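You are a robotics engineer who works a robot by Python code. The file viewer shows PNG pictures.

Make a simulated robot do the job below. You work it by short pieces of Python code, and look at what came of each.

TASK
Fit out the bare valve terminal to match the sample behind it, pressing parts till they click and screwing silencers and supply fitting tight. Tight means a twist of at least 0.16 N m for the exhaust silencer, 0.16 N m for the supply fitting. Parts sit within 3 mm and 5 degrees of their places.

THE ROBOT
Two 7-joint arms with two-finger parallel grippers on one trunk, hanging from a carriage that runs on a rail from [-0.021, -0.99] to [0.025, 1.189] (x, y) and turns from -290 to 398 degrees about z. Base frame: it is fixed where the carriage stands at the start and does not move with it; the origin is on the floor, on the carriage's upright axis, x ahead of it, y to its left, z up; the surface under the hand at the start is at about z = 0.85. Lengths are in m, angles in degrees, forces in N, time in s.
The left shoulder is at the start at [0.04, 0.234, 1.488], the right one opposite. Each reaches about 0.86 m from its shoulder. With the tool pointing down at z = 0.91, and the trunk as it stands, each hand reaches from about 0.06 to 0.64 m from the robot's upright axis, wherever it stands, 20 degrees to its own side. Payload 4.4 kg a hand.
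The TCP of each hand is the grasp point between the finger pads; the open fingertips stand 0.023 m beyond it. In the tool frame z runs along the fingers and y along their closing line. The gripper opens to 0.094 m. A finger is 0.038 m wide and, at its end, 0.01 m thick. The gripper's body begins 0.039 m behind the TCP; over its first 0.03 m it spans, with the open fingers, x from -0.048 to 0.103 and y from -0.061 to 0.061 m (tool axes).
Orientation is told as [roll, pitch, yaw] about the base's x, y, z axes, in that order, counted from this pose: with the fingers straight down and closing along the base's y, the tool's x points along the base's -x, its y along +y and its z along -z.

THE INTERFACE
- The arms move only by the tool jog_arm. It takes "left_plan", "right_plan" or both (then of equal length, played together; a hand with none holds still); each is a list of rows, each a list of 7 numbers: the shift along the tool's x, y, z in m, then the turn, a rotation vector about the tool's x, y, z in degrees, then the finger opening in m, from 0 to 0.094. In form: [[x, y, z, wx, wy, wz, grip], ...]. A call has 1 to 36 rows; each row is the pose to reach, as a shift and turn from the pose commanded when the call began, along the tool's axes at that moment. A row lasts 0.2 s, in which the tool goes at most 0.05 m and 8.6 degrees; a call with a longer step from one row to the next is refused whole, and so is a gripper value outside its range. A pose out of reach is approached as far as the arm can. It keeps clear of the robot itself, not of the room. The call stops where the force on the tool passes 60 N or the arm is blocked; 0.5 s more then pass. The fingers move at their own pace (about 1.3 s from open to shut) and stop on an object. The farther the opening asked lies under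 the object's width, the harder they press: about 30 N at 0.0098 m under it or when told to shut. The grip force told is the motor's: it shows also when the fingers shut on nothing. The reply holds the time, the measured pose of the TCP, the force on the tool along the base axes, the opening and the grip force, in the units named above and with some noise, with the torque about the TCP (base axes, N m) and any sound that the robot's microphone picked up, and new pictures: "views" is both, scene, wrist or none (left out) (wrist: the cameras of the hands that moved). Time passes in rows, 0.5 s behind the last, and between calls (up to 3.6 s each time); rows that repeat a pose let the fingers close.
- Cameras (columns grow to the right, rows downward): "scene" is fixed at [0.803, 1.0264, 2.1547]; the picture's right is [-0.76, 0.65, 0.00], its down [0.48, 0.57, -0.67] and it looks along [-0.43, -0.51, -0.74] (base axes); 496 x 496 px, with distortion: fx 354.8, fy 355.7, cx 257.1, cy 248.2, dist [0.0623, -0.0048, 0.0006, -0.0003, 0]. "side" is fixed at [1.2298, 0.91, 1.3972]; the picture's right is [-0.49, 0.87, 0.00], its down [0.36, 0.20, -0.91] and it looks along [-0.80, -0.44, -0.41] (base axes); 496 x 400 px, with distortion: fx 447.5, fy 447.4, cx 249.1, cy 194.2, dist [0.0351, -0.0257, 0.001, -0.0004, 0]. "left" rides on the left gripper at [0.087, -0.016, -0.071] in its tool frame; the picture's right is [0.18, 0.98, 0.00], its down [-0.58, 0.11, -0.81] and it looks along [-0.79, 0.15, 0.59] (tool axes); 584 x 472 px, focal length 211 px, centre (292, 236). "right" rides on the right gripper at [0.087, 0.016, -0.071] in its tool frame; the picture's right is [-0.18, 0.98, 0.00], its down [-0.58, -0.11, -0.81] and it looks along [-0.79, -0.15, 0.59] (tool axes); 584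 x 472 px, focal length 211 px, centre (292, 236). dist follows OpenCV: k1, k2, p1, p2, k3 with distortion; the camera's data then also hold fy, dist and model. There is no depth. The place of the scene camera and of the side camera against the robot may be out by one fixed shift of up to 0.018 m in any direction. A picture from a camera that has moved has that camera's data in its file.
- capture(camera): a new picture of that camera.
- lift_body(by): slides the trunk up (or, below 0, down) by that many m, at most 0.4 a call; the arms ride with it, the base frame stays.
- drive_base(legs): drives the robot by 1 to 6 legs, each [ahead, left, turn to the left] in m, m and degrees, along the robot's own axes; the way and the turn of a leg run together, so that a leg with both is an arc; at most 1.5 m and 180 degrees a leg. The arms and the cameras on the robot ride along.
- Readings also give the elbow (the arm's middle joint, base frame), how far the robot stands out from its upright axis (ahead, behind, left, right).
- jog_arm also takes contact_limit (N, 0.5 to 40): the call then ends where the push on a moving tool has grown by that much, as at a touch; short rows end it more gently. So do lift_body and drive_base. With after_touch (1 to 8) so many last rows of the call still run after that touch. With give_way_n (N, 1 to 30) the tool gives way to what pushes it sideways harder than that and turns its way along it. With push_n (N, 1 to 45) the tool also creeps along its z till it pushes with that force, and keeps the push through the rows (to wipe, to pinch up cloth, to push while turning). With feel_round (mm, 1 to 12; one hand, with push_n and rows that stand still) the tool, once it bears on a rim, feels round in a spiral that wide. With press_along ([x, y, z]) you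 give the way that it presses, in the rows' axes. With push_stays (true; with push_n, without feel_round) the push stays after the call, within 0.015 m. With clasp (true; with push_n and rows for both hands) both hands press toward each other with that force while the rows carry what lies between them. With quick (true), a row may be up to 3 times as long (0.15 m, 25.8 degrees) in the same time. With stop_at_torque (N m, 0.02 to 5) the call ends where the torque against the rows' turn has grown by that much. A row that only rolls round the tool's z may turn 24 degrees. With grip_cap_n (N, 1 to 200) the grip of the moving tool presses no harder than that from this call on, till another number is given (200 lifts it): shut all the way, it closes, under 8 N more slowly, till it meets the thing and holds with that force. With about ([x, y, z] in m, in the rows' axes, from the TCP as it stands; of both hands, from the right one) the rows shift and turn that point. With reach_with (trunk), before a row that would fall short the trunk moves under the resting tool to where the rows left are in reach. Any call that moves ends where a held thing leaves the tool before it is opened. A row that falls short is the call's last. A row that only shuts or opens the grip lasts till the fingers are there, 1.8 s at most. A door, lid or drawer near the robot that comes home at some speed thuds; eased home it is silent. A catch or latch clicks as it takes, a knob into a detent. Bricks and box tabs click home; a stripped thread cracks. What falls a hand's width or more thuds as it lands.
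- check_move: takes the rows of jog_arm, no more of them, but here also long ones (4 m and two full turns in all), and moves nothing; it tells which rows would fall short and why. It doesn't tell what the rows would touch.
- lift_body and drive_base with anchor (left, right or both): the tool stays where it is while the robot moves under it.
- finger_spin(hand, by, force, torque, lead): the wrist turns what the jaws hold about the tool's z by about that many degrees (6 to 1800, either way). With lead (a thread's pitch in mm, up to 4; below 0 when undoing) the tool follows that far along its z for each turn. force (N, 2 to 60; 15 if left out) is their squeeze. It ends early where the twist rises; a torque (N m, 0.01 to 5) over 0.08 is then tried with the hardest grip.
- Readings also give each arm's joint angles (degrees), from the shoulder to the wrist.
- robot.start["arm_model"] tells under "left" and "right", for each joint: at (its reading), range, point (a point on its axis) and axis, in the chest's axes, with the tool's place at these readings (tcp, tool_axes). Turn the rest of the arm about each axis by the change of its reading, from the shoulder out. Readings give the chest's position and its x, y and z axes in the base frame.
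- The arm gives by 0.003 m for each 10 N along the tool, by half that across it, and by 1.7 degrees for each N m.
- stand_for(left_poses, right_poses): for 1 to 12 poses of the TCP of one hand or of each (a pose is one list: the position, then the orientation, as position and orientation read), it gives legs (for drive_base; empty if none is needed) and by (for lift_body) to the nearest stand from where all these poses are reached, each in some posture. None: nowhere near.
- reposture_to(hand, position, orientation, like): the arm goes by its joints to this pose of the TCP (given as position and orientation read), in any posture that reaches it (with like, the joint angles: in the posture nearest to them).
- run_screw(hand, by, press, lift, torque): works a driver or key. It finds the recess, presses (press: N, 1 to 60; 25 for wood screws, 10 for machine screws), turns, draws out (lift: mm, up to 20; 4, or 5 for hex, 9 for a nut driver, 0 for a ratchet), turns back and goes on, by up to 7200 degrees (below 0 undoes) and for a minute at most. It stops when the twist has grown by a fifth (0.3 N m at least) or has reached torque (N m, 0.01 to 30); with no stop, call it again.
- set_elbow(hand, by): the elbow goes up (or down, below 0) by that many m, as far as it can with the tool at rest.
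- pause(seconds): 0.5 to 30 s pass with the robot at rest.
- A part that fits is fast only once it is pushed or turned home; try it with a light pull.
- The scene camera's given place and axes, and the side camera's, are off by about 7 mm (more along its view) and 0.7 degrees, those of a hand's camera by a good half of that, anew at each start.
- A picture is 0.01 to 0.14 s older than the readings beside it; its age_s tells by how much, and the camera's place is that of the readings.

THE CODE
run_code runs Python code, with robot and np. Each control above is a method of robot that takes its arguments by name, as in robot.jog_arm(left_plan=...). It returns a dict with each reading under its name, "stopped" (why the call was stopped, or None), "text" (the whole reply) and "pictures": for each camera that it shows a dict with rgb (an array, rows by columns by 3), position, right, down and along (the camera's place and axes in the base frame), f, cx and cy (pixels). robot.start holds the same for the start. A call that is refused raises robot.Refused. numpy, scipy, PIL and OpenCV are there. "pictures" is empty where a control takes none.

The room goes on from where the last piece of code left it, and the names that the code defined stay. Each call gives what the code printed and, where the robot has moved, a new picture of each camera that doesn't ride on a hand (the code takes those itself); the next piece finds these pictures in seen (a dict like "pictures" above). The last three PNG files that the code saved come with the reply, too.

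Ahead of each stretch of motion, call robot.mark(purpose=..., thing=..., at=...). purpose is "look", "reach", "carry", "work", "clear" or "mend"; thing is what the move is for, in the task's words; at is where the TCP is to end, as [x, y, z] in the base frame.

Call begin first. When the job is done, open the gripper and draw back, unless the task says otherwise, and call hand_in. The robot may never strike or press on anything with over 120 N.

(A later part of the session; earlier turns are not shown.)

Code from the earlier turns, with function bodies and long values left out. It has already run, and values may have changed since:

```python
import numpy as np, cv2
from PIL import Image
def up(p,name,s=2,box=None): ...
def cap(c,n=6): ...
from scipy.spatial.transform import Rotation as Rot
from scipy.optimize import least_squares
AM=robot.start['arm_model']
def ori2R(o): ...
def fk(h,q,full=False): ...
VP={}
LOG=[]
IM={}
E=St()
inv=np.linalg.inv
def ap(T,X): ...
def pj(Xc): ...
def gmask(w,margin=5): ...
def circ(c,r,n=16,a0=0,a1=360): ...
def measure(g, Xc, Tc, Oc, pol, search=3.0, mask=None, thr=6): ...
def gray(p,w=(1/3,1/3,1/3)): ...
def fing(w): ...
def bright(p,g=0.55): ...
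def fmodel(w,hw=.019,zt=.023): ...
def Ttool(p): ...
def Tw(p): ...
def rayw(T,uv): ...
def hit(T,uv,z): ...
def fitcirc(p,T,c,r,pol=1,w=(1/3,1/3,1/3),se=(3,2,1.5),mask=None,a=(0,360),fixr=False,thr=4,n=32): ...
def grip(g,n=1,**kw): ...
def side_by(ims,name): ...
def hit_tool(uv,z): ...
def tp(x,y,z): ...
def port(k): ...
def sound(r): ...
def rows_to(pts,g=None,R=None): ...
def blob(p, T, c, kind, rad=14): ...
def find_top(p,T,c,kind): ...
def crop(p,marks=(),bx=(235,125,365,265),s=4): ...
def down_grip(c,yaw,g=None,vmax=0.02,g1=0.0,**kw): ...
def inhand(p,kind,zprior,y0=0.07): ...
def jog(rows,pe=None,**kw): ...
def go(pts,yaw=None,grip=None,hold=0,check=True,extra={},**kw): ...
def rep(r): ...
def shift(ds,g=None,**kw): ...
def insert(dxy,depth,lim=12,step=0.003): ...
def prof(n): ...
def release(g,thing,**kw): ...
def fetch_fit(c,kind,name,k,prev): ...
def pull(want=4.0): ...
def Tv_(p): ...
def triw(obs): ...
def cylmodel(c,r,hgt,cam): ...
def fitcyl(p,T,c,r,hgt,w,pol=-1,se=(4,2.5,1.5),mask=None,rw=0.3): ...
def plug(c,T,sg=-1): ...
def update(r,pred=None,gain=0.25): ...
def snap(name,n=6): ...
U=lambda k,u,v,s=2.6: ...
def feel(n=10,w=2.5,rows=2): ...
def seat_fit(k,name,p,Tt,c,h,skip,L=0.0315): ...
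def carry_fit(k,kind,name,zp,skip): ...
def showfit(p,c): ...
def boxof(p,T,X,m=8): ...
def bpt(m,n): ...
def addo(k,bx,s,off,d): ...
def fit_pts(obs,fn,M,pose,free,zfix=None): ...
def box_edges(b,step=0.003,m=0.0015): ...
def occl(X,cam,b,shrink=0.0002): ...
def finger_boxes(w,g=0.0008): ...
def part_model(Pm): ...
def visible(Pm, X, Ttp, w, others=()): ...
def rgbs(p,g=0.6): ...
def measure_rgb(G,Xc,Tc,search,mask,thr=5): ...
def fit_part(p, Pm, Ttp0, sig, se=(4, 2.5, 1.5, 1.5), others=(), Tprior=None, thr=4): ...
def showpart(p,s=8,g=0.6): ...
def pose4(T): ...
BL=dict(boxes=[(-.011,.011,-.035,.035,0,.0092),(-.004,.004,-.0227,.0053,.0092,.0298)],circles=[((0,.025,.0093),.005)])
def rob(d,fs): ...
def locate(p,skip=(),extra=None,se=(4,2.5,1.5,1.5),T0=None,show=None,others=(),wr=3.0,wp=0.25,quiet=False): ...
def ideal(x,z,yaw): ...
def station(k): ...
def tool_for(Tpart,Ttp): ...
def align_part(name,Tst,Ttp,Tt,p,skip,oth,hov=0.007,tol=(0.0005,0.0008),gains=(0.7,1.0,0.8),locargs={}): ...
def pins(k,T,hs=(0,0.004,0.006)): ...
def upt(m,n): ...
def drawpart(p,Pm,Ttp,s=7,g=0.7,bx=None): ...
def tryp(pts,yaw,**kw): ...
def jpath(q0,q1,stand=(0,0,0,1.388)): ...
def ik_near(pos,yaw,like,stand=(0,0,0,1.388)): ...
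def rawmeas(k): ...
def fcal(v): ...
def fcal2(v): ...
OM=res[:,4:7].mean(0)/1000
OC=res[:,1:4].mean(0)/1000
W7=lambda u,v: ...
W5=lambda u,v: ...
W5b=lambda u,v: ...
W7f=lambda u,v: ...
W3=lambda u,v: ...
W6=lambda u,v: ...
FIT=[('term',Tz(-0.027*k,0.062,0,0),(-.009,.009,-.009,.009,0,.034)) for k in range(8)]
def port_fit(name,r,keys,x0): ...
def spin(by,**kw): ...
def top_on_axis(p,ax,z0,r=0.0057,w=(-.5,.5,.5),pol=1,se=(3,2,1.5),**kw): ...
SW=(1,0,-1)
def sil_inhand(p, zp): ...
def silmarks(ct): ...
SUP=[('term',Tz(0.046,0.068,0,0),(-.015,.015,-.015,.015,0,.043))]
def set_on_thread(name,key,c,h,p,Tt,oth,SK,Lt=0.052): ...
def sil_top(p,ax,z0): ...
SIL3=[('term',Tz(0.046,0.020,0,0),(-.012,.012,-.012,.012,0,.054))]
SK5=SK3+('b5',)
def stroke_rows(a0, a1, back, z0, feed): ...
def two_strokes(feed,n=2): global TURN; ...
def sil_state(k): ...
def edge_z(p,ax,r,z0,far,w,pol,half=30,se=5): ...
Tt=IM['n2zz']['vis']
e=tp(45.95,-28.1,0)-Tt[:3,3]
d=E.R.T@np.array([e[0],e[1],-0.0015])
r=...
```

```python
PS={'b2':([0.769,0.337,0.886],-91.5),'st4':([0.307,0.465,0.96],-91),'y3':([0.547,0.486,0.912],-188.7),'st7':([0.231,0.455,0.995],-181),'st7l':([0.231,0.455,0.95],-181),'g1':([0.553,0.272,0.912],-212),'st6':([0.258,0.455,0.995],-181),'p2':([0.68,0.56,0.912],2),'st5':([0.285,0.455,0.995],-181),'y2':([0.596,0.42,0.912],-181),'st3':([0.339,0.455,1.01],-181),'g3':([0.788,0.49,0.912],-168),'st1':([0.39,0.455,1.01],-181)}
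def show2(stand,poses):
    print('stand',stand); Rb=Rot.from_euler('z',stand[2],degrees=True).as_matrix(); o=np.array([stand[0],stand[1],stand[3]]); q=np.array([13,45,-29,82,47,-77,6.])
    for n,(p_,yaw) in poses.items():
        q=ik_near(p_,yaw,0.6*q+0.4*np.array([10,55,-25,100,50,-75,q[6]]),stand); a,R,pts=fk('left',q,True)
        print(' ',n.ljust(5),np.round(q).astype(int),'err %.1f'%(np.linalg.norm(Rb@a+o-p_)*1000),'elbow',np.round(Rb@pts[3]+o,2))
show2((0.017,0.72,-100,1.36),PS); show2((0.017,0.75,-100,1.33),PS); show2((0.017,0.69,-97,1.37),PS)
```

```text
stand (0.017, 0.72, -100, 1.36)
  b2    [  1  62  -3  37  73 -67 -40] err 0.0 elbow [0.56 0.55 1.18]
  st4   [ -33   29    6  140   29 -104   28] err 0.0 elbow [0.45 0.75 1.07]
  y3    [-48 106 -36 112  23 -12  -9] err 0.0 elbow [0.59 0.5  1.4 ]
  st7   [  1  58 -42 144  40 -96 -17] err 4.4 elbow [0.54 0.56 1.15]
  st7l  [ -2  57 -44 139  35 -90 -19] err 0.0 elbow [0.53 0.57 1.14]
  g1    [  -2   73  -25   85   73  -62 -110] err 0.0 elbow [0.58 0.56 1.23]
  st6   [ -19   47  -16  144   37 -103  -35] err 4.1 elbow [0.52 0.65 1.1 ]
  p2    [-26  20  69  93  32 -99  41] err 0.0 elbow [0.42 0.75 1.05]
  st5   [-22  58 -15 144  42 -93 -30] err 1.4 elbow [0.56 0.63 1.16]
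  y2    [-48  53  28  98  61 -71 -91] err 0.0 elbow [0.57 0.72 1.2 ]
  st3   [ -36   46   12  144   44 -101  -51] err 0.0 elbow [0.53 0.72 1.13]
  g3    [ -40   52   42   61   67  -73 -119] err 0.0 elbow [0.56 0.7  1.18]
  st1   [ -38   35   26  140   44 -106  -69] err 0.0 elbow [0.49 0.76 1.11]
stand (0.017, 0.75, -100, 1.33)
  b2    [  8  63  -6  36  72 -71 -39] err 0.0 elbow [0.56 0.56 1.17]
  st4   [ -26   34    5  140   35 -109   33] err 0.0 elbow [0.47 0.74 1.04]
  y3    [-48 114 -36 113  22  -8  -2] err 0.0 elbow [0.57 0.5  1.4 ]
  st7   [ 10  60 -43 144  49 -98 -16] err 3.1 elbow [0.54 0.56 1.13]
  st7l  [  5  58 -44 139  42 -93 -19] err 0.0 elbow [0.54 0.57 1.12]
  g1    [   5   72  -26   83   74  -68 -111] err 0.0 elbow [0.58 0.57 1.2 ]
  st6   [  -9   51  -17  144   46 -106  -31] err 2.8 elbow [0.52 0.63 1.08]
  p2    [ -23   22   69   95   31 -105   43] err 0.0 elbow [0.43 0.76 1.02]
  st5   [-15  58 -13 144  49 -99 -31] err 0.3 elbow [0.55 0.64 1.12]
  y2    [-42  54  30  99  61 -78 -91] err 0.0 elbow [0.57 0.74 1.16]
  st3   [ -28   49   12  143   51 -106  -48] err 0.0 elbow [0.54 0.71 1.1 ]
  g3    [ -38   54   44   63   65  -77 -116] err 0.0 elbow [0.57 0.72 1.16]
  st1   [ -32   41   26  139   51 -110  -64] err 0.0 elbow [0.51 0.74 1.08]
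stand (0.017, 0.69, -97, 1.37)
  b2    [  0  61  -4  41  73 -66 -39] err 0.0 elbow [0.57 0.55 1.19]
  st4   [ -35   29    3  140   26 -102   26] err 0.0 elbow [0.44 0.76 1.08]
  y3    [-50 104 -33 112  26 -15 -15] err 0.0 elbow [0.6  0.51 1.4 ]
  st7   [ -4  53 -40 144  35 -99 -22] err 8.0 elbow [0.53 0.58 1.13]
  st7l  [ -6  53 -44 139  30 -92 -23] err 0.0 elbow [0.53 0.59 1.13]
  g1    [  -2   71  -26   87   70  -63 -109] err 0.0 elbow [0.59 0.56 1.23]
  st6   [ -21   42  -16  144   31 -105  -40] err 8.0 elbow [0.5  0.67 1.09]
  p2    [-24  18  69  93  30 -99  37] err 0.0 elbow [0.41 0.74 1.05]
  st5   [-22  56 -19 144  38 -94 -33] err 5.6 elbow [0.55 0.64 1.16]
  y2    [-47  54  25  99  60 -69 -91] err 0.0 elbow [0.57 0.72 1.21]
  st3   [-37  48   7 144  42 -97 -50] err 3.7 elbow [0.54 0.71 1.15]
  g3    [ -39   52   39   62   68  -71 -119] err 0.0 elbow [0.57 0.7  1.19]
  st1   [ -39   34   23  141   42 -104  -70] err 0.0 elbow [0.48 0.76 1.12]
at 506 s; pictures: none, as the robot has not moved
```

```python
import inspect
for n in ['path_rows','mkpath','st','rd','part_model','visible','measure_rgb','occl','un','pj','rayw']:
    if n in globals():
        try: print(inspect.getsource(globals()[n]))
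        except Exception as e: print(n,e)
print(BL); print(VP); print(SK5); print(FIT,SUP,SIL3)
sc=robot.capture(camera='scene'); sd=robot.capture(camera='side')
def pic(r,c): return r['pictures'][c] if 'pictures' in r else r
up(pic(sc,'scene'),'a.png',2); up(pic(sd,'side'),'b.png',2)
```

```text
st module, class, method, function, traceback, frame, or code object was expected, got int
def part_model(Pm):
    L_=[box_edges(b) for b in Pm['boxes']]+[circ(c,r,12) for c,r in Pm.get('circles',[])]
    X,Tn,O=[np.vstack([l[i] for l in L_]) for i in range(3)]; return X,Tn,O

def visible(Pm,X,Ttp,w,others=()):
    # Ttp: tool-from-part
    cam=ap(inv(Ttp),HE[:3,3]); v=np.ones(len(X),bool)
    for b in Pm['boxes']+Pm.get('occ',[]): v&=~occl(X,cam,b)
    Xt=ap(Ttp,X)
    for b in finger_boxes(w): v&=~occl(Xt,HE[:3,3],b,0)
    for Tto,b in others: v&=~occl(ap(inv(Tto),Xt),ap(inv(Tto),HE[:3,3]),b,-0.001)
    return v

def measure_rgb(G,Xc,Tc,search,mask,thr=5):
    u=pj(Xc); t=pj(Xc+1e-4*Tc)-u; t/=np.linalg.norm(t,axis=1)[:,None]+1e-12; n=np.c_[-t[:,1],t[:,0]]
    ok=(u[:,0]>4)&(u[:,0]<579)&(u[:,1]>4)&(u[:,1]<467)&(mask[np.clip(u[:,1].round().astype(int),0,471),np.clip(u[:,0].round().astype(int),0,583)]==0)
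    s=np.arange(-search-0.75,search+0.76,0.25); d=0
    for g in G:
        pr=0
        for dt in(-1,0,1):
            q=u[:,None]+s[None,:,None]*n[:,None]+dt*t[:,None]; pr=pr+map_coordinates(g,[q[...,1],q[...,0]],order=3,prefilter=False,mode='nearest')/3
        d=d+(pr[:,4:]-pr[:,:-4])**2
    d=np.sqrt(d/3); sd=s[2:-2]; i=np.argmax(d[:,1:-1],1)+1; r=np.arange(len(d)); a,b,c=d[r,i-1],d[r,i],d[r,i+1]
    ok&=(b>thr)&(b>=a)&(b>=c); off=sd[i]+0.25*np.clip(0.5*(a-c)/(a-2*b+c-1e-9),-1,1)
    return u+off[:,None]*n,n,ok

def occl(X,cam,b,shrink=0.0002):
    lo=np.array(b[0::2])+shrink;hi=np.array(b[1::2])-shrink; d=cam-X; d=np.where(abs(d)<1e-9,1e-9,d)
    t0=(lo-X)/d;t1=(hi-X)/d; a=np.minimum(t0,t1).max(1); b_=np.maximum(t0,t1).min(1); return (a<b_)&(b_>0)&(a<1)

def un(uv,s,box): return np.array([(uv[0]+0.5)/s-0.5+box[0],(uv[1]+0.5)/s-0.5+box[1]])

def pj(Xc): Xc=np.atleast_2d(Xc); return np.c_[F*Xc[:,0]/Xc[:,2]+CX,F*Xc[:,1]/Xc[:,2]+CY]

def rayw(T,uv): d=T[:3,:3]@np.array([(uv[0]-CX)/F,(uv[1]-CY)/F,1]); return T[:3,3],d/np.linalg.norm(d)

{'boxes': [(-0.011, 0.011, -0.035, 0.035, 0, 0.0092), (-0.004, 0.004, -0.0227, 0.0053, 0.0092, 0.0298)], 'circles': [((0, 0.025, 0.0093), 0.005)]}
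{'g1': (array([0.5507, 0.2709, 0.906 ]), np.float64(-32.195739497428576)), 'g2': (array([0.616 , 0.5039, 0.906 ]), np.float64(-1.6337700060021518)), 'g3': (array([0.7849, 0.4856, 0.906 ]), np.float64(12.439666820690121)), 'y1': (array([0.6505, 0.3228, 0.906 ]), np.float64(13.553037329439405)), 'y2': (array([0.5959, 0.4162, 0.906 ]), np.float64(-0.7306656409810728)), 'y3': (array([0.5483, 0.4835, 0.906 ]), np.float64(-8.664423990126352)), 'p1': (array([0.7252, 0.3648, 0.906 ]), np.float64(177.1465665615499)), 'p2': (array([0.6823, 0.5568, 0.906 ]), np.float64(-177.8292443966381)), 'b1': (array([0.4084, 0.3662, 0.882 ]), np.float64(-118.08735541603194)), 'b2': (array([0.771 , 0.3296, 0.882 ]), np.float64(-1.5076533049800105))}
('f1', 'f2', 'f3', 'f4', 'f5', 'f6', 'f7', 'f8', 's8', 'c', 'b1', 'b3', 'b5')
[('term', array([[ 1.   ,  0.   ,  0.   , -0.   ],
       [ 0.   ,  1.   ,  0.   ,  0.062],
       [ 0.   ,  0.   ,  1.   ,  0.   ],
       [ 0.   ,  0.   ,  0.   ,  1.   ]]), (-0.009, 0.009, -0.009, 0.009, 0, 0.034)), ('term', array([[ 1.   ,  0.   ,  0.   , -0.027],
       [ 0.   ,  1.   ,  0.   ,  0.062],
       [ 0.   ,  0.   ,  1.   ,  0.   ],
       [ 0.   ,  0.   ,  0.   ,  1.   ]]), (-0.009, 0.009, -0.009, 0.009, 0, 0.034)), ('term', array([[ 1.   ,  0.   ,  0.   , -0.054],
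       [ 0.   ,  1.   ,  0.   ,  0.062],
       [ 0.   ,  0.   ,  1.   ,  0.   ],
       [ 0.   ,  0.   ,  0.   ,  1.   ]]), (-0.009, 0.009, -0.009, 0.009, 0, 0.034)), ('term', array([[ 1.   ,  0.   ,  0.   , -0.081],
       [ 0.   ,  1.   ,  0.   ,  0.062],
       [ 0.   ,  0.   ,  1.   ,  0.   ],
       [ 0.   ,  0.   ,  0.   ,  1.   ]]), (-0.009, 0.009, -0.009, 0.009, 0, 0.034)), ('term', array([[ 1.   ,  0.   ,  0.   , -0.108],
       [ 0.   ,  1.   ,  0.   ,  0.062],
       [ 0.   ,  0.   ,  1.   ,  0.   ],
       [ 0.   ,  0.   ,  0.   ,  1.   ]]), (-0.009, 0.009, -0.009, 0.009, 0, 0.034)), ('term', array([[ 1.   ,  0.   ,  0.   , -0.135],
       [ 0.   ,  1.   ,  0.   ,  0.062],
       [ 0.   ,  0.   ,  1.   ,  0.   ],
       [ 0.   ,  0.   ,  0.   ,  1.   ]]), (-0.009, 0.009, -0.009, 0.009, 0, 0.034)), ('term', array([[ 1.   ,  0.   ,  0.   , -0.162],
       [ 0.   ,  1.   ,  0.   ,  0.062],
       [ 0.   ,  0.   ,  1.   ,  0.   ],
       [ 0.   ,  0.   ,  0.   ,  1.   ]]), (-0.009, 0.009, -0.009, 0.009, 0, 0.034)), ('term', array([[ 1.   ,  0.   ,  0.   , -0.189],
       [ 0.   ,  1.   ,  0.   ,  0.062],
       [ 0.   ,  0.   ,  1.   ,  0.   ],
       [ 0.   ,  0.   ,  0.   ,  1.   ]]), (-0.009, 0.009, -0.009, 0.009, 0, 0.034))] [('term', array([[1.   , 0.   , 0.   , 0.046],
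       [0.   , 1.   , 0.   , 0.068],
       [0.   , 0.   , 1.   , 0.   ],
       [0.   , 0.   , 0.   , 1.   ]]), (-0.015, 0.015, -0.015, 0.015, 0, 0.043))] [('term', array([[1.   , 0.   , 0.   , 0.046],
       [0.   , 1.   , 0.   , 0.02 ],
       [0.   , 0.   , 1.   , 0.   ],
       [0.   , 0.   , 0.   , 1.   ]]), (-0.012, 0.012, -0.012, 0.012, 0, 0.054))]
at 506 s; pictures: a.png, b.png
```

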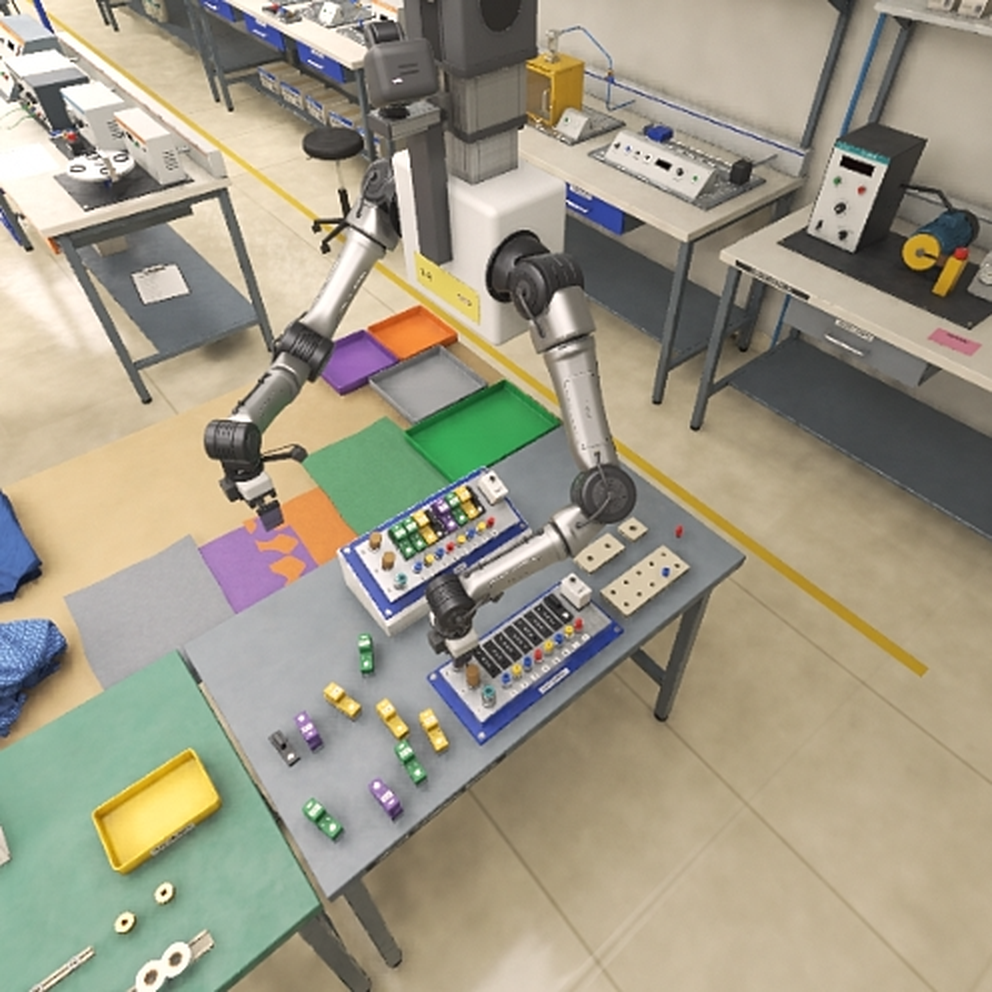

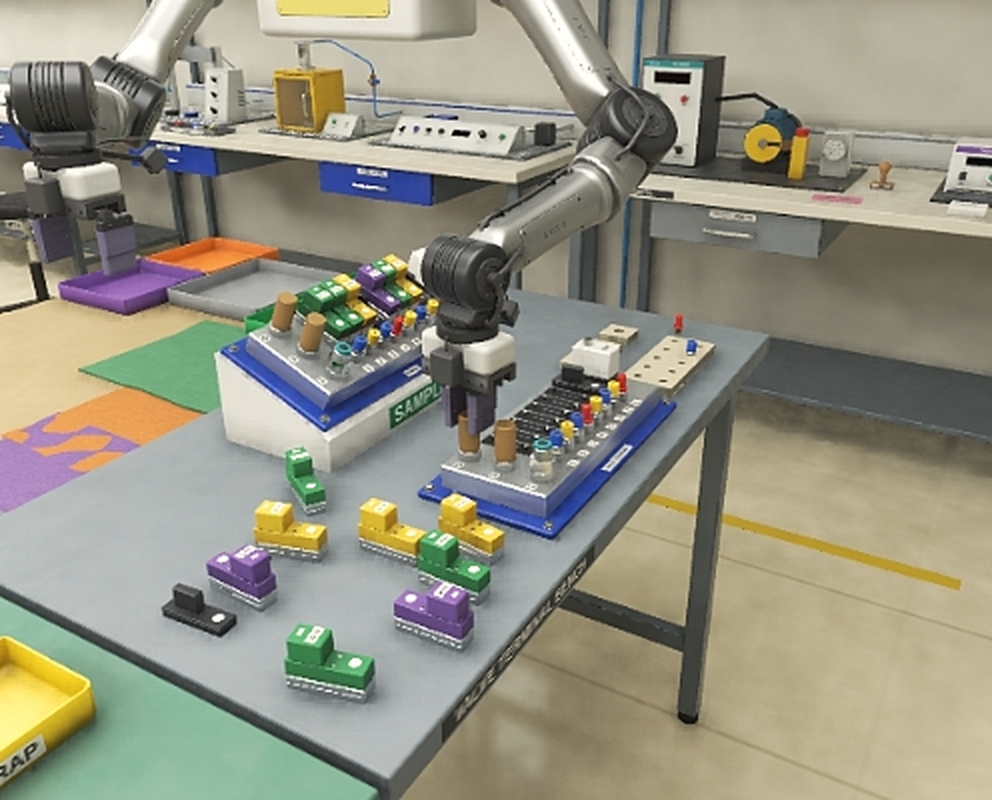

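```python
pl=cap('left',3); pr=cap('right',3)
up(pl,'a.png',1.6); up(pr,'b.png',1.6)
print(OM,OC)
print(LOG[-1]['text'])
print([k for k in IM][:200])
```

```text
[-0.0002  0.0009 -0.0002] [ 0.0002 -0.0002  0.0002]
time_s: 505.6
left_position: [0.4332, 0.4352, 0.9545]
left_orientation: [-0.1, 0.9, -8.0]
left_contact_force: [-1.6, -0.8, 3.3]
left_mean force: [-1.37, -0.73, 2.68]
left_ft_torque: [-0.02, 0.02, 0.3]
left_grip_width: 0.0232
left_grasp_force: 29.6
left_joint angles: [12.9, 45.2, -28.9, 81.9, 47.4, -77.1, 6.1]
left_elbow: [0.1274, 0.491, 1.212]
right_position: [0.5783, 0.0159, 1.1218]
right_orientation: [0.1, 0.0, 0.0]
right_contact_force: [-0.9, 0.2, 0.2]
right_mean force: [-0.13, -0.27, 0.01]
right_ft_torque: [0.0, 0.01, -0.01]
right_grip_width: 0.0939
right_grasp_force: 0.0
right_joint angles: [47.6, -3.0, -44.8, 65.5, 30.5, -102.7, 42.8]
right_elbow: [0.3282, -0.192, 1.237]
trunk travel left (down, up): [-0.611, 0.159]
robot x, y, heading: [0.0011, -0.0011, -0.1]
stands out: [0.633, 0.094, 0.569, 0.3]
chest position: [-0.0001, 0.0002, 1.4751]
chest axes: [[1.0, 0.0, -0.0001], [0.0, 1.0, 0.0], [0.0001, 0.0, 1.0]]
['s0', 's1', 's2', 's3', 's4', 's5', 's6', 's7', 's8', 'y1h', 'fit2h', 'fit2h2', 'fit2h3', 'fit2h4', 'fit2i', 'pk3', 'fit3h', 'fit3h2', 'fit3i', 'fit3r', 'fit3j', 'pk4', 'pk4b', 'pk4c', 'fit4h', 'fit4h2', 'fit4h3', 'fit4i', 'fit8h', 'fit8i', 'fit8j', 'fit8k', 'pk4d', 'pk4e', 'pk4f', 'fit4k', 'pk5', 'ih5', 'fit5h', 'fit5h2', 'fit5i', 'pk6', 'ih6', 'fit6h', 'fit6h2', 'fit6i', 'pk7', 'ih7', 'fit7h', 'fit7h2', 'fit7h3', 'fit7i', 'b1h', 'b1c', 'b1s', 'b1_a0', 'b1_a1', 'b1i', 'b1j', 'uh', 'uc', 'us0', 'us', 'ui', 'sh', 'sl', 'sc', 'ss', 'ss2', 'ss3', 'ss4', 'ss5', 'ss6', 'ss7', 'n1h', 'n1l', 'n1c', 'n1s', 'n1a0', 'n1t', 'n1u', 'n1v', 'n1w', 'n2h', 'n2l',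 'n2c', 'n2s', 'n2a0', 'n2t', 'n2u', 'n2v', 'n2w', 'n2x', 'n2y', 'n2z', 'n2zz']
at 506 s; pictures: a.png, b.png
```

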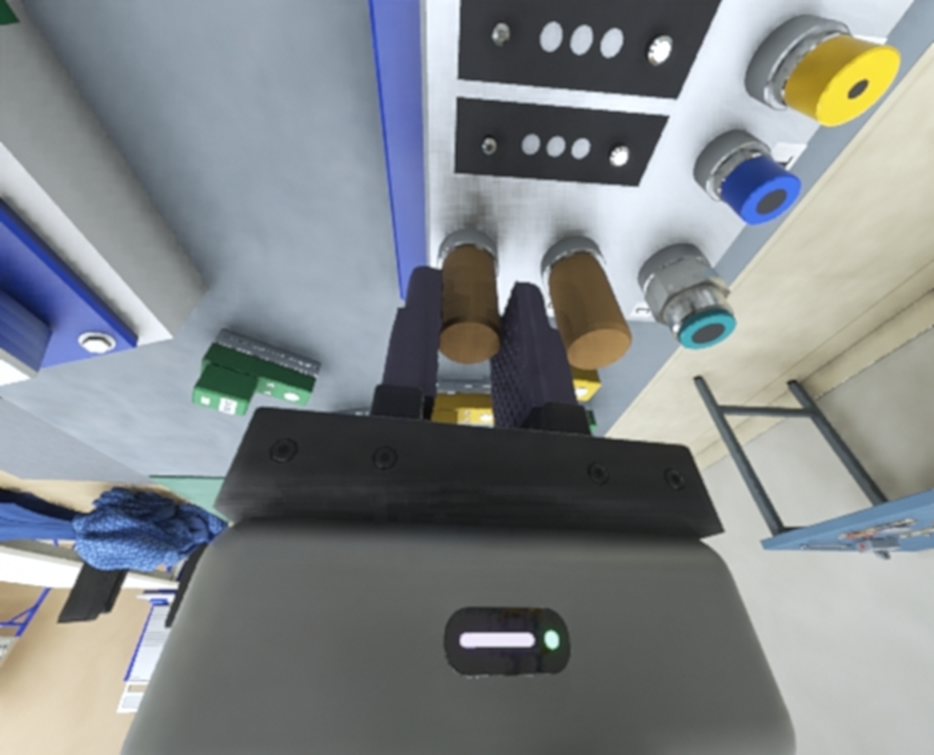

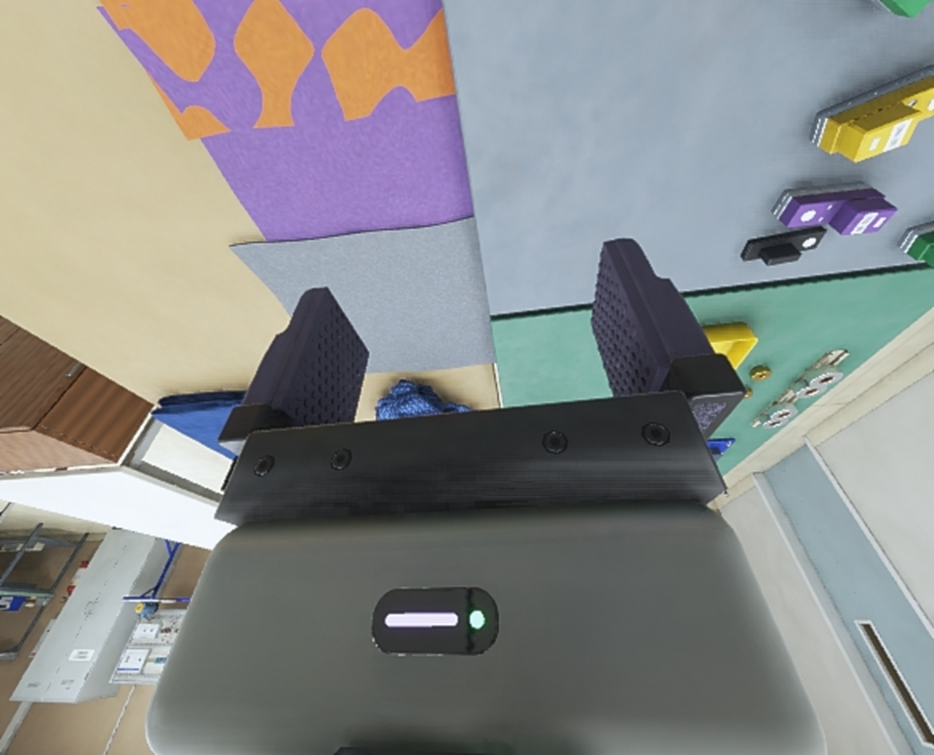

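```python
print(hit(Tw(snap('tmp',1)),np.array([700/1.6,380/1.6]),0.0))
print(np.array(AM['left']['range']))
def coil_at(k,dz=0.058,off=0.006): return ap(station(k),np.array([off,-0.016,dz]))
for stand in [(0.015,0.72,-100,1.36),(0.015,0.72,-100,1.44)]:
    PS={'mid':([0.554,0.32,1.0],-91),'b2h':([0.768,0.334,0.95],-91),'b2':([0.768,0.334,0.887],-91),'s4h':(ap(station(4),np.array([0,-0.009,0.10])),-91),'s4':(ap(station(4),np.array([0,-0.009,0.037])),-91),
    'y3':([0.551,0.487,0.908],-189),'s7h':(coil_at(7,0.11),-181),'s7':(coil_at(7),-181),'g1':([0.553,0.272,0.908],-212),'s6h':(coil_at(6,0.11),-181),'s5h':(coil_at(5,0.11),-181),'s3h':(coil_at(3,0.12),-181),'s1h':(coil_at(1,0.125),-181),'g3':([0.788,0.49,0.908],-168),'x':([0.68,0.56,0.95],-90),'p2':([0.675,0.56,0.908],2)}
    show2(stand,PS)
```

```text
[1.652  1.6886 0.    ]
[[ -66.  170.]
 [ -23.  147.]
 [-147.  147.]
 [   2.  144.]
 [-164.  164.]
 [-115.  115.]
 [-172.  172.]]
stand (0.015, 0.72, -100, 1.36)
  mid   [-24  53  27 102  57 -94   3] err 0.0 elbow [0.55 0.65 1.15]
  b2h   [-10  62  18  51  65 -78 -34] err 0.0 elbow [0.57 0.58 1.19]
  b2    [  3  59   6  36  64 -70 -42] err 0.0 elbow [0.55 0.54 1.17]
  s4h   [ -29   26   10  143   30 -112   25] err 0.0 elbow [0.43 0.74 1.05]
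  s4    [-32  35   0 134  29 -96  33] err 0.0 elbow [0.48 0.74 1.08]
  y3    [-50 106 -35 110  19 -11  -5] err 0.0 elbow [0.58 0.5  1.4 ]
  s7h   [  0  58 -40 144  42 -96 -18] err 6.4 elbow [0.54 0.56 1.15]
  s7    [ -3  57 -43 138  35 -90 -20] err 0.0 elbow [0.53 0.58 1.14]
  g1    [  -2   72  -25   84   73  -62 -110] err 0.0 elbow [0.58 0.56 1.23]
  s6h   [ -18   48  -15  144   39 -104  -35] err 5.5 elbow [0.52 0.64 1.11]
  s5h   [-21  60 -15 144  43 -93 -30] err 2.3 elbow [0.56 0.63 1.17]
  s3h   [-19  89 -29 143  48 -64 -18] err 0.0 elbow [0.6  0.56 1.33]
  s1h   [-10 103 -44 139  50 -47 -20] err 0.0 elbow [0.6  0.54 1.41]
  g3    [ -21   90  -59   60  161  -32 -141] err 0.0 elbow [0.61 0.57 1.33]
  x     [  6 105 -94  97 164  -9 -65] err 0.0 elbow [0.6  0.59 1.43]
  p2    [  7  99 -95  93 164  -7  27] err 0.0 elbow [0.61 0.58 1.39]
stand (0.015, 0.72, -100, 1.44)
  mid   [-24  58  11  93  59 -77   6] err 0.0 elbow [0.56 0.63 1.25]
  b2h   [  8  58   1  29  65 -68 -45] err 0.0 elbow [0.54 0.53 1.25]
  b2    [ 20  53  -6  10  65 -58 -55] err 19.0 elbow [0.51 0.48 1.24]
  s4h   [ -31   18    8  132   20 -101   15] err 0.0 elbow [0.39 0.77 1.12]
  s4    [-32  28  -2 121  22 -86  25] err 0.0 elbow [0.44 0.75 1.14]
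  y3    [-34  84 -37  98  56 -23 -58] err 0.0 elbow [0.61 0.59 1.38]
  s7h   [ -9  52 -39 134  31 -89 -26] err 0.0 elbow [0.52 0.6  1.19]
  s7    [ -8  50 -43 125  28 -82 -27] err 0.0 elbow [0.51 0.61 1.18]
  g1    [   3   60  -27   70   67  -60 -117] err 0.0 elbow [0.55 0.55 1.24]
  s6h   [-25  36 -12 134  26 -97 -48] err 0.0 elbow [0.47 0.7  1.15]
  s5h   [-26  47 -15 133  32 -89 -42] err 0.0 elbow [0.52 0.68 1.19]
  s3h   [-34  60  -9 132  40 -78 -40] err 0.0 elbow [0.57 0.66 1.26]
  s1h   [-34  87 -23 129  44 -52 -26] err 0.0 elbow [0.61 0.57 1.39]
  g3    [ -27   58   11   40   85  -56 -127] err 0.0 elbow [0.57 0.64 1.25]
  x     [-42  29  51  86  49 -79 -37] err 0.0 elbow [0.47 0.8  1.19]
  p2    [-25  19  63  80  31 -86  40] err 0.0 elbow [0.41 0.74 1.12]
at 506 s; pictures: none, as the robot has not moved
```

```python
def j4(pos,yaw,stand):
    q=ik_near(pos,yaw,np.array([-10,52,-10,90,45,-78,-20.]),stand); Rb=Rot.from_euler('z',stand[2],degrees=True).as_matrix(); a,R=fk('left',q)
    return int(q[3]),round(float(np.linalg.norm(Rb@a+[stand[0],stand[1],stand[3]]-pos)*1000),1)
for y,hd,cz in [(0.72,-100,1.38),(0.66,-100,1.42),(0.62,-90,1.42),(0.62,-90,1.43),(0.58,-90,1.44),(0.54,-90,1.45),(0.50,-90,1.46),(0.50,-90,1.475),(0.45,-90,1.475),(0.6,-100,1.44)]:
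    s=(0.021*y,y,hd,cz)
    print(s,[j4(np.array(p_),yw,s) for p_,yw in [([0.768,0.334,0.887],-91),([0.788,0.49,0.908],-168),(coil_at(7,0.11),-181),(coil_at(5,0.11),-181),(coil_at(3,0.12),-181)]])
```

```text
(0.01512, 0.72, -100, 1.38) [(27, 0.0), (55, 0.0), (142, 0.0), (141, 0.0), (140, 0.0)]
(0.01386, 0.66, -100, 1.42) [(30, 0.0), (51, 0.0), (142, 0.0), (141, 0.0), (140, 0.0)]
(0.01302, 0.62, -90, 1.42) [(36, 0.0), (54, 0.0), (142, 0.0), (142, 0.0), (141, 0.0)]
(0.01302, 0.62, -90, 1.43) [(31, 0.0), (52, 0.0), (140, 0.0), (140, 0.0), (139, 0.0)]
(0.01218, 0.58, -90, 1.44) [(37, 0.0), (51, 0.0), (141, 0.0), (141, 0.0), (140, 0.0)]
(0.011340000000000001, 0.54, -90, 1.45) [(40, 0.0), (49, 0.0), (141, 0.0), (141, 0.0), (140, 0.0)]
(0.0105, 0.5, -90, 1.46) [(41, 0.0), (45, 0.0), (140, 0.0), (140, 0.0), (139, 0.0)]
(0.0105, 0.5, -90, 1.475) [(35, 0.0), (40, 0.0), (137, 0.0), (137, 0.0), (137, 0.0)]
(0.00945, 0.45, -90, 1.475) [(39, 0.0), (37, 0.0), (137, 0.0), (136, 0.0), (136, 0.0)]
(0.0126, 0.6, -100, 1.44) [(35, 0.0), (48, 0.0), (142, 0.0), (142, 0.0), (141, 0.0)]
at 506 s; pictures: none, as the robot has not moved
```

```python
def show3(stand,poses,q=np.array([13,45,-29,82,47,-77,6.]),pullw=0.3):
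    print('stand',stand); Rb=Rot.from_euler('z',stand[2],degrees=True).as_matrix(); o=np.array([stand[0],stand[1],stand[3]])
    for n,(p_,yaw) in poses.items():
        q=ik_near(p_,yaw,(1-pullw)*q+pullw*np.array([10,55,-25,100,50,-75,q[6]]),stand); a,R,pts=fk('left',q,True)
        print(' ',n.ljust(5),np.round(q).astype(int),'err %.1f'%(np.linalg.norm(Rb@a+o-p_)*1000),'elbow',np.round(Rb@pts[3]+o,2),'wrist',np.round(Rb@pts[5]+o,2))
PS={'mid':([0.61,0.25,1.07],-91),'b2h':([0.768,0.334,0.95],-91),'b2':([0.768,0.334,0.887],-91),'m':([0.55,0.4,1.0],-91),'s4h':(ap(station(4),np.array([0,-0.009,0.10])),-91),'s4':(ap(station(4),np.array([0,-0.009,0.037])),-91),'m2':([0.42,0.47,1.0],-140),
    'y3':([0.551,0.487,0.908],-189),'s7h':(coil_at(7,0.11),-181),'s7':(coil_at(7),-181),'g1':([0.553,0.272,0.908],-212),'s6h':(coil_at(6,0.11),-181),'s5h':(coil_at(5,0.11),-181),'s3h':(coil_at(3,0.12),-181),'s1h':(coil_at(1,0.125),-181),'g3':([0.788,0.49,0.908],-168),'x':([0.68,0.56,0.95],-90),'p2':([0.675,0.56,0.908],2)}
for s in [(0.0105,0.5,-90,1.475),(0.012,0.56,-95,1.46)]: show3(s,PS)
print(np.round(AM['left']['point'],3),np.round(AM['left']['axis'],2))
```

```text
stand (0.0105, 0.5, -90, 1.475)
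  mid   [  2  97 -56 103  84 -36  11] err 0.0 elbow [0.62 0.44 1.5 ] wrist [0.61 0.25 1.23]
  b2h   [-21  74 -28  55 108 -41 -43] err 0.0 elbow [0.6  0.48 1.35] wrist [0.77 0.33 1.11]
  b2    [ -7  59 -23  35  95 -47 -53] err 0.0 elbow [0.56 0.46 1.27] wrist [0.77 0.33 1.05]
  m     [ -6  95 -75 113  29 -20  63] err 0.0 elbow [0.62 0.45 1.48] wrist [0.55 0.4  1.16]
  s4h   [-19  69 -68 135   2 -65  80] err 0.0 elbow [0.58 0.5  1.32] wrist [0.31 0.46 1.15]
  s4    [-21  62 -65 123   2 -59  76] err 0.0 elbow [0.56 0.52 1.28] wrist [0.31 0.46 1.09]
  m2    [-24  87 -67 129  -2 -43  40] err 0.0 elbow [0.62 0.47 1.42] wrist [0.42 0.47 1.16]
  y3    [-18  81 -74  98  -7 -16  -4] err 0.0 elbow [0.61 0.48 1.39] wrist [0.55 0.49 1.07]
  s7h   [-15  57 -71 138   1 -80 -11] err 0.0 elbow [0.54 0.51 1.25] wrist [0.23 0.45 1.16]
  s7    [-17  53 -68 128   1 -73 -14] err 0.0 elbow [0.53 0.52 1.23] wrist [0.23 0.45 1.11]
  g1    [ -2  73 -55  89  62 -36 -99] err 0.0 elbow [0.6  0.45 1.34] wrist [0.55 0.27 1.07]
  s6h   [-47  46 -31 138   3 -76 -38] err 0.0 elbow [0.5  0.64 1.27] wrist [0.26 0.45 1.16]
  s5h   [-47  54 -32 137   5 -71 -33] err 0.0 elbow [0.54 0.61 1.3 ] wrist [0.29 0.45 1.16]
  s3h   [-51  68 -29 137   9 -61 -24] err 0.0 elbow [0.59 0.56 1.36] wrist [0.34 0.45 1.17]
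  s1h   [-50  83 -35 134   6 -49 -11] err 0.0 elbow [0.61 0.49 1.41] wrist [0.39 0.45 1.18]
  g3    [-18  71 -65  41 -12  32  14] err 0.0 elbow [0.59 0.49 1.33] wrist [0.79 0.49 1.07]
  x     [-38  86 -66  81  66  15  23] err 0.0 elbow [0.62 0.48 1.42] wrist [0.68 0.56 1.11]
  p2    [-22  80 -80  73  61  14 120] err 0.0 elbow [0.61 0.49 1.38] wrist [0.68 0.56 1.07]
stand (0.012, 0.56, -95, 1.46)
  mid   [-31  50  32 100  56 -90  -8] err 0.0 elbow [0.55 0.57 1.25] wrist [0.61 0.25 1.23]
  b2h   [-24  52  26  54  62 -68 -43] err 0.0 elbow [0.55 0.54 1.25] wrist [0.77 0.33 1.11]
  b2    [ -9  50  15  34  63 -60 -53] err 0.0 elbow [0.53 0.48 1.22] wrist [0.77 0.33 1.05]
  m     [-47  26  39 113  44 -84 -16] err 0.0 elbow [0.44 0.7  1.22] wrist [0.55 0.4  1.16]
  s4h   [-55   8  10 137  13 -83   3] err 0.0 elbow [0.32 0.78 1.22] wrist [0.31 0.46 1.15]
  s4    [-52  15   3 126  12 -73  11] err 0.0 elbow [0.36 0.76 1.21] wrist [0.31 0.46 1.09]
  m2    [-61  89 -25 131   5 -42  40] err 0.0 elbow [0.62 0.47 1.42] wrist [0.42 0.47 1.16]
  y3    [-38  83 -50 100   6 -16 -15] err 0.0 elbow [0.61 0.5  1.39] wrist [0.55 0.49 1.07]
  s7h   [-22  55 -54 140   8 -83 -17] err 0.0 elbow [0.54 0.55 1.23] wrist [0.23 0.45 1.16]
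  s7    [-21  52 -55 130   7 -76 -19] err 0.0 elbow [0.52 0.55 1.22] wrist [0.23 0.45 1.11]
  g1    [ -11   73  -41   88   66  -40 -103] err 0.0 elbow [0.59 0.47 1.33] wrist [0.55 0.27 1.07]
  s6h   [-46  41 -22 140   9 -82 -43] err 0.0 elbow [0.49 0.67 1.24] wrist [0.26 0.45 1.16]
  s5h   [-47  49 -22 139  13 -77 -37] err 0.0 elbow [0.53 0.64 1.27] wrist [0.29 0.45 1.16]
  s3h   [-56  62 -14 139  18 -66 -32] err 0.0 elbow [0.58 0.6  1.33] wrist [0.34 0.45 1.17]
  s1h   [-55  87 -26 136  12 -48  -7] err 0.0 elbow [0.61 0.48 1.42] wrist [0.39 0.45 1.18]
  g3    [-23  74 -60  45 -11  31  19] err 0.0 elbow [0.6  0.51 1.33] wrist [0.79 0.49 1.07]
  x     [-37  89 -68  84  73  16  22] err 0.0 elbow [0.62 0.48 1.42] wrist [0.68 0.56 1.11]
  p2    [-26  82 -77  77  67  13 119] err 0.0 elbow [0.61 0.5  1.38] wrist [0.68 0.56 1.07]
[[ 0.04   0.161  0.   ]
 [ 0.04   0.234  0.   ]
 [ 0.021  0.334 -0.047]
 [ 0.006  0.57  -0.165]
 [ 0.113  0.562 -0.184]
 [ 0.322  0.489 -0.193]
 [ 0.322  0.489 -0.248]] [[ 0.   -1.    0.  ]
 [ 0.93  0.   -0.38]
 [ 0.17 -0.89  0.42]
 [-0.19 -0.45 -0.87]
 [-0.94  0.33  0.04]
 [-0.33 -0.94  0.  ]
 [ 0.    0.    1.  ]]
at 506 s; pictures: none, as the robot has not moved
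```

```python
r=release(0.033,'exhaust silencer')
E.R=ori2R(r['left_orientation']); E.p=np.array(r['left_position'])+OM
p=snap('n2rel',3)
robot.mark(purpose='clear',thing='exhaust silencer',at=[0.33,0.57,1.10])
r=go([[E.p[0],E.p[1],1.04],[0.33,0.57,1.10]],9,0.034,rad=0.04,rot=(0.3,1))
p2=snap('n2up',3)
side_by([crop(p,bx=(200,80,440,280),s=3),Image.fromarray(p2['rgb'])],'a.png')
```

```text
t 506.3  [0.4336, 0.4352, 0.9529] [-0.1, 0.8, -8.5] F [0.6, 0.1, -0.5] T [-0.02, -0.02, -0.02] w 0.0328 gf 0.1 q [13, 45, -29, 82, 47, -77, 6] elb [0.13 0.49 1.21]
    {'left_mean force': [-0.57, -0.37, 1.03]}
t 508.8  [0.3298, 0.5671, 1.1033] [0.4, 0.1, 8.7] F [0.1, 0.7, -0.5] T [0.01, 0.05, -0.03] w 0.0335 gf 0.0 q [-27, 75, 5, 102, 71, -71, 20] elb [0.03 0.6  1.38]
   rows 9 meas-target mm [-0.2 -2.9  3.3]
overlay box (200, 80, 440, 280) scale 3
at 509 s; pictures: scene, side, a.png
```

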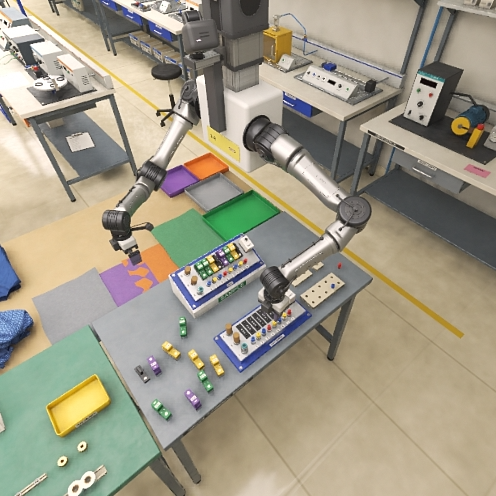

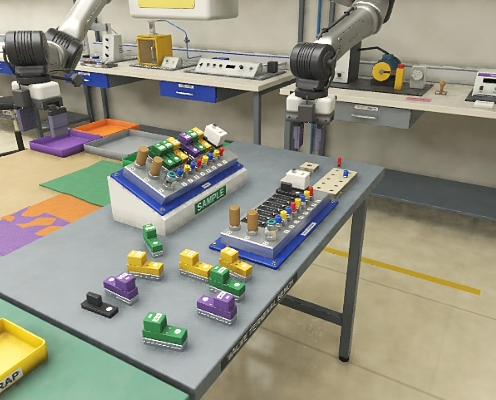

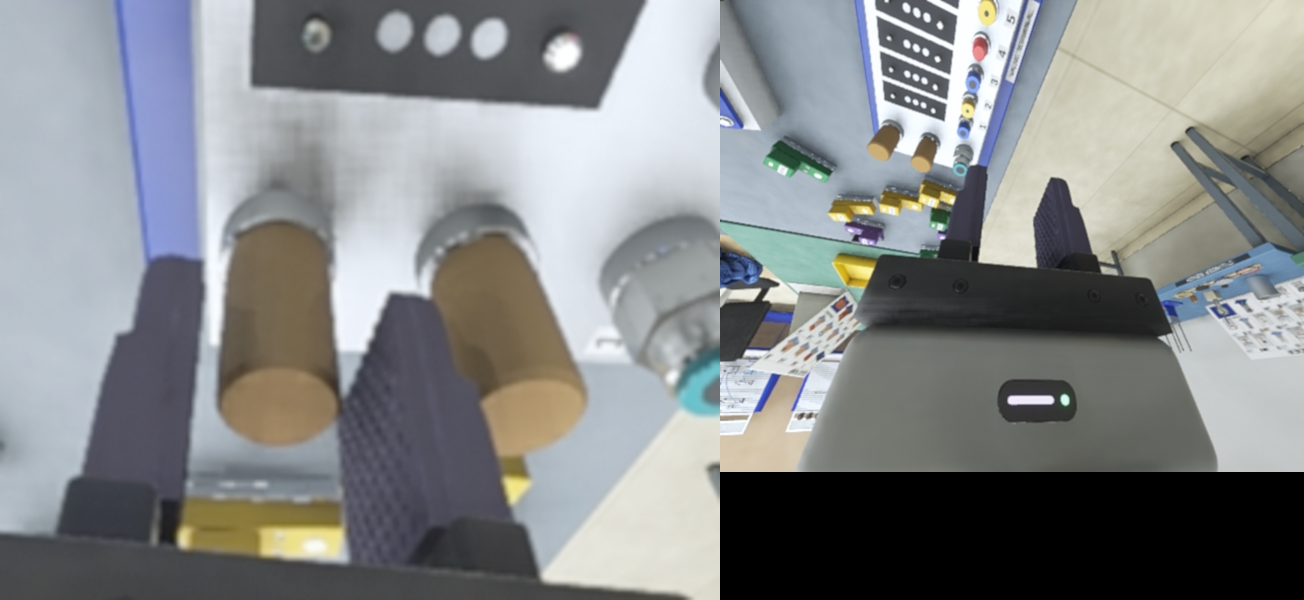

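```python
robot.mark(purpose='reach',thing='blanking plate',at=[0.52,0.30,1.10])
r=rep(robot.drive_base(legs=[[0.015,0.72,0],[0,0,-100]]))
print(r['robot x, y, heading'],r['chest position'],r['chest axes'],r['right_position'],r['right_elbow'])
E.R=ori2R(r['left_orientation']); E.p=np.array(r['left_position'])+OM
p=snap('d1'); up(p,'a.png',2)
```

```text
t 516.7  [0.5131, 0.2689, 1.1017] [0.3, 0.1, -91.7] F [-0.3, -0.5, -0.2] T [0.03, 0.0, 0.05] w 0.0335 gf 0.1 q [-27, 75, 5, 102, 71, -72, 20] elb [0.6  0.56 1.38]
[0.0124, 0.6957, -100.6] [0.0145, 0.6975, 1.4743] [[-0.1825, -0.9832, 0.0001], [0.9832, -0.1825, -0.0002], [0.0002, 0.0001, 1.0]] [-0.0758, 0.1269, 1.1221] [-0.2371, 0.4097, 1.2377]
at 517 s; pictures: scene, side, a.png
```

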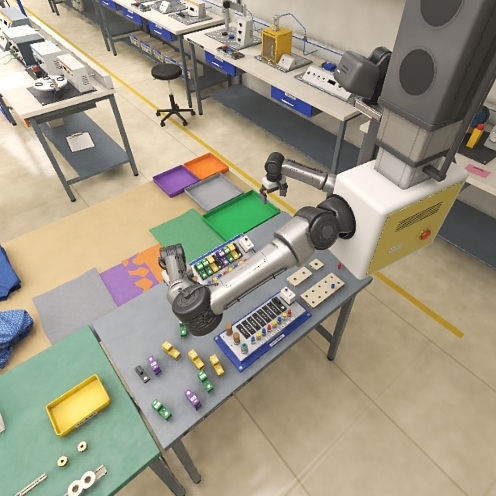

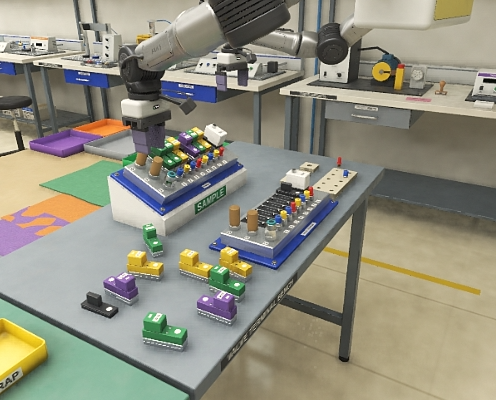

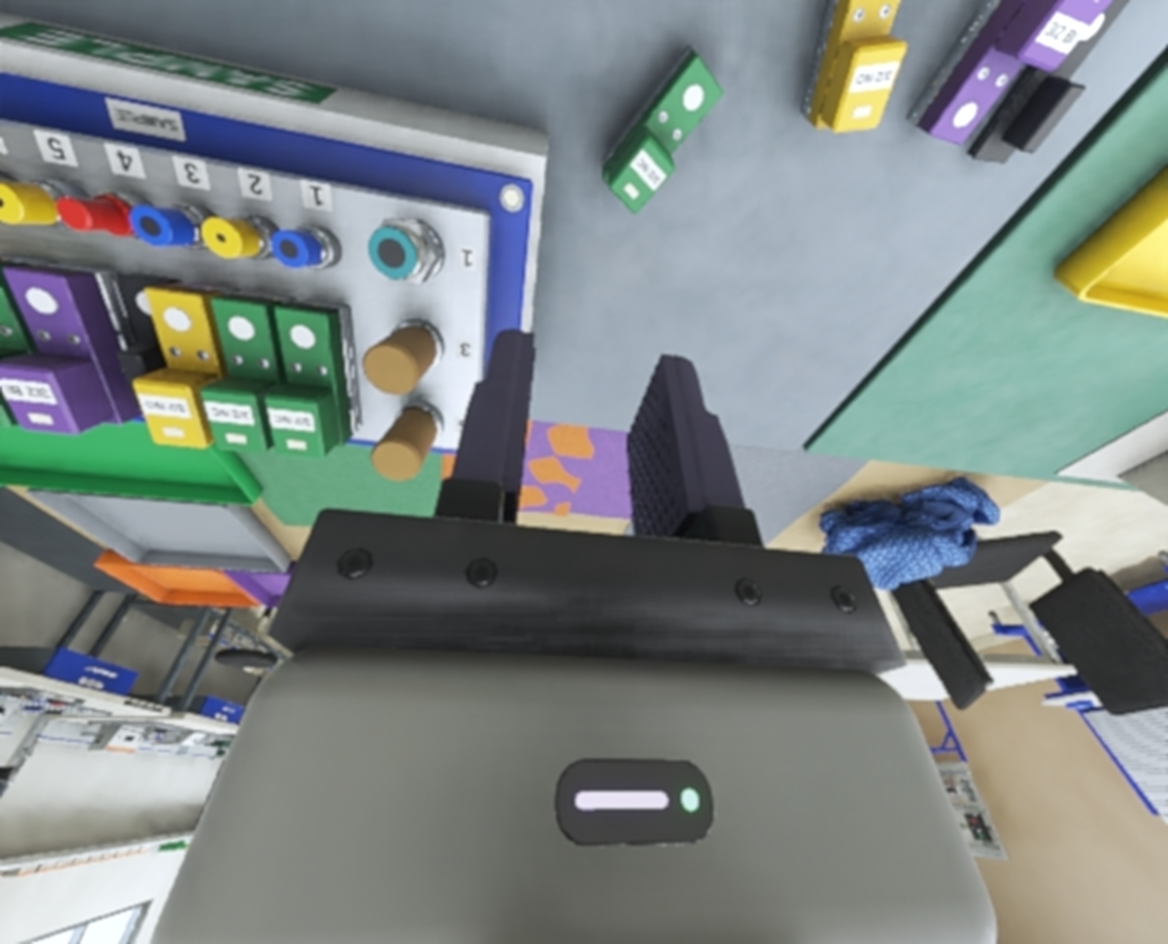

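```python
robot.mark(purpose='reach',thing='blanking plate',at=[0.768,0.334,0.887])
r=go([[0.768,0.334,1.02]],-91.5,0.022)
p=snap('b2hi')
r=rep(robot.lift_body(by=-0.07)); print(r['chest position'],r['right_position'])
E.R=ori2R(r['left_orientation']); E.p=np.array(r['left_position'])+OM
p2=snap('b2h'); up(p,'a.png',2); up(p2,'b.png',2)
```

```text
t 519.7  [0.7663, 0.3327, 1.0211] [-0.1, -0.3, -91.8] F [0.5, 0.4, -0.4] T [0.04, -0.01, 0.02] w 0.0226 gf 0.0 q [-14, 66, 3, 47, 80, -66, -36] elb [0.58 0.56 1.32]
   rows 10 meas-target mm [-1.7 -1.3  1.1]
t 521.1  [0.7659, 0.3338, 0.9505] [-0.1, -0.3, -91.8] F [0.1, -0.3, 0.0] T [0.01, -0.01, 0.01] w 0.0226 gf 0.1 q [-15, 66, 3, 47, 81, -65, -36] elb [0.58 0.56 1.26]
[0.0134, 0.6984, 1.4045] [-0.0753, 0.1259, 1.0534]
at 521 s; pictures: scene, side, a.png, b.png
```

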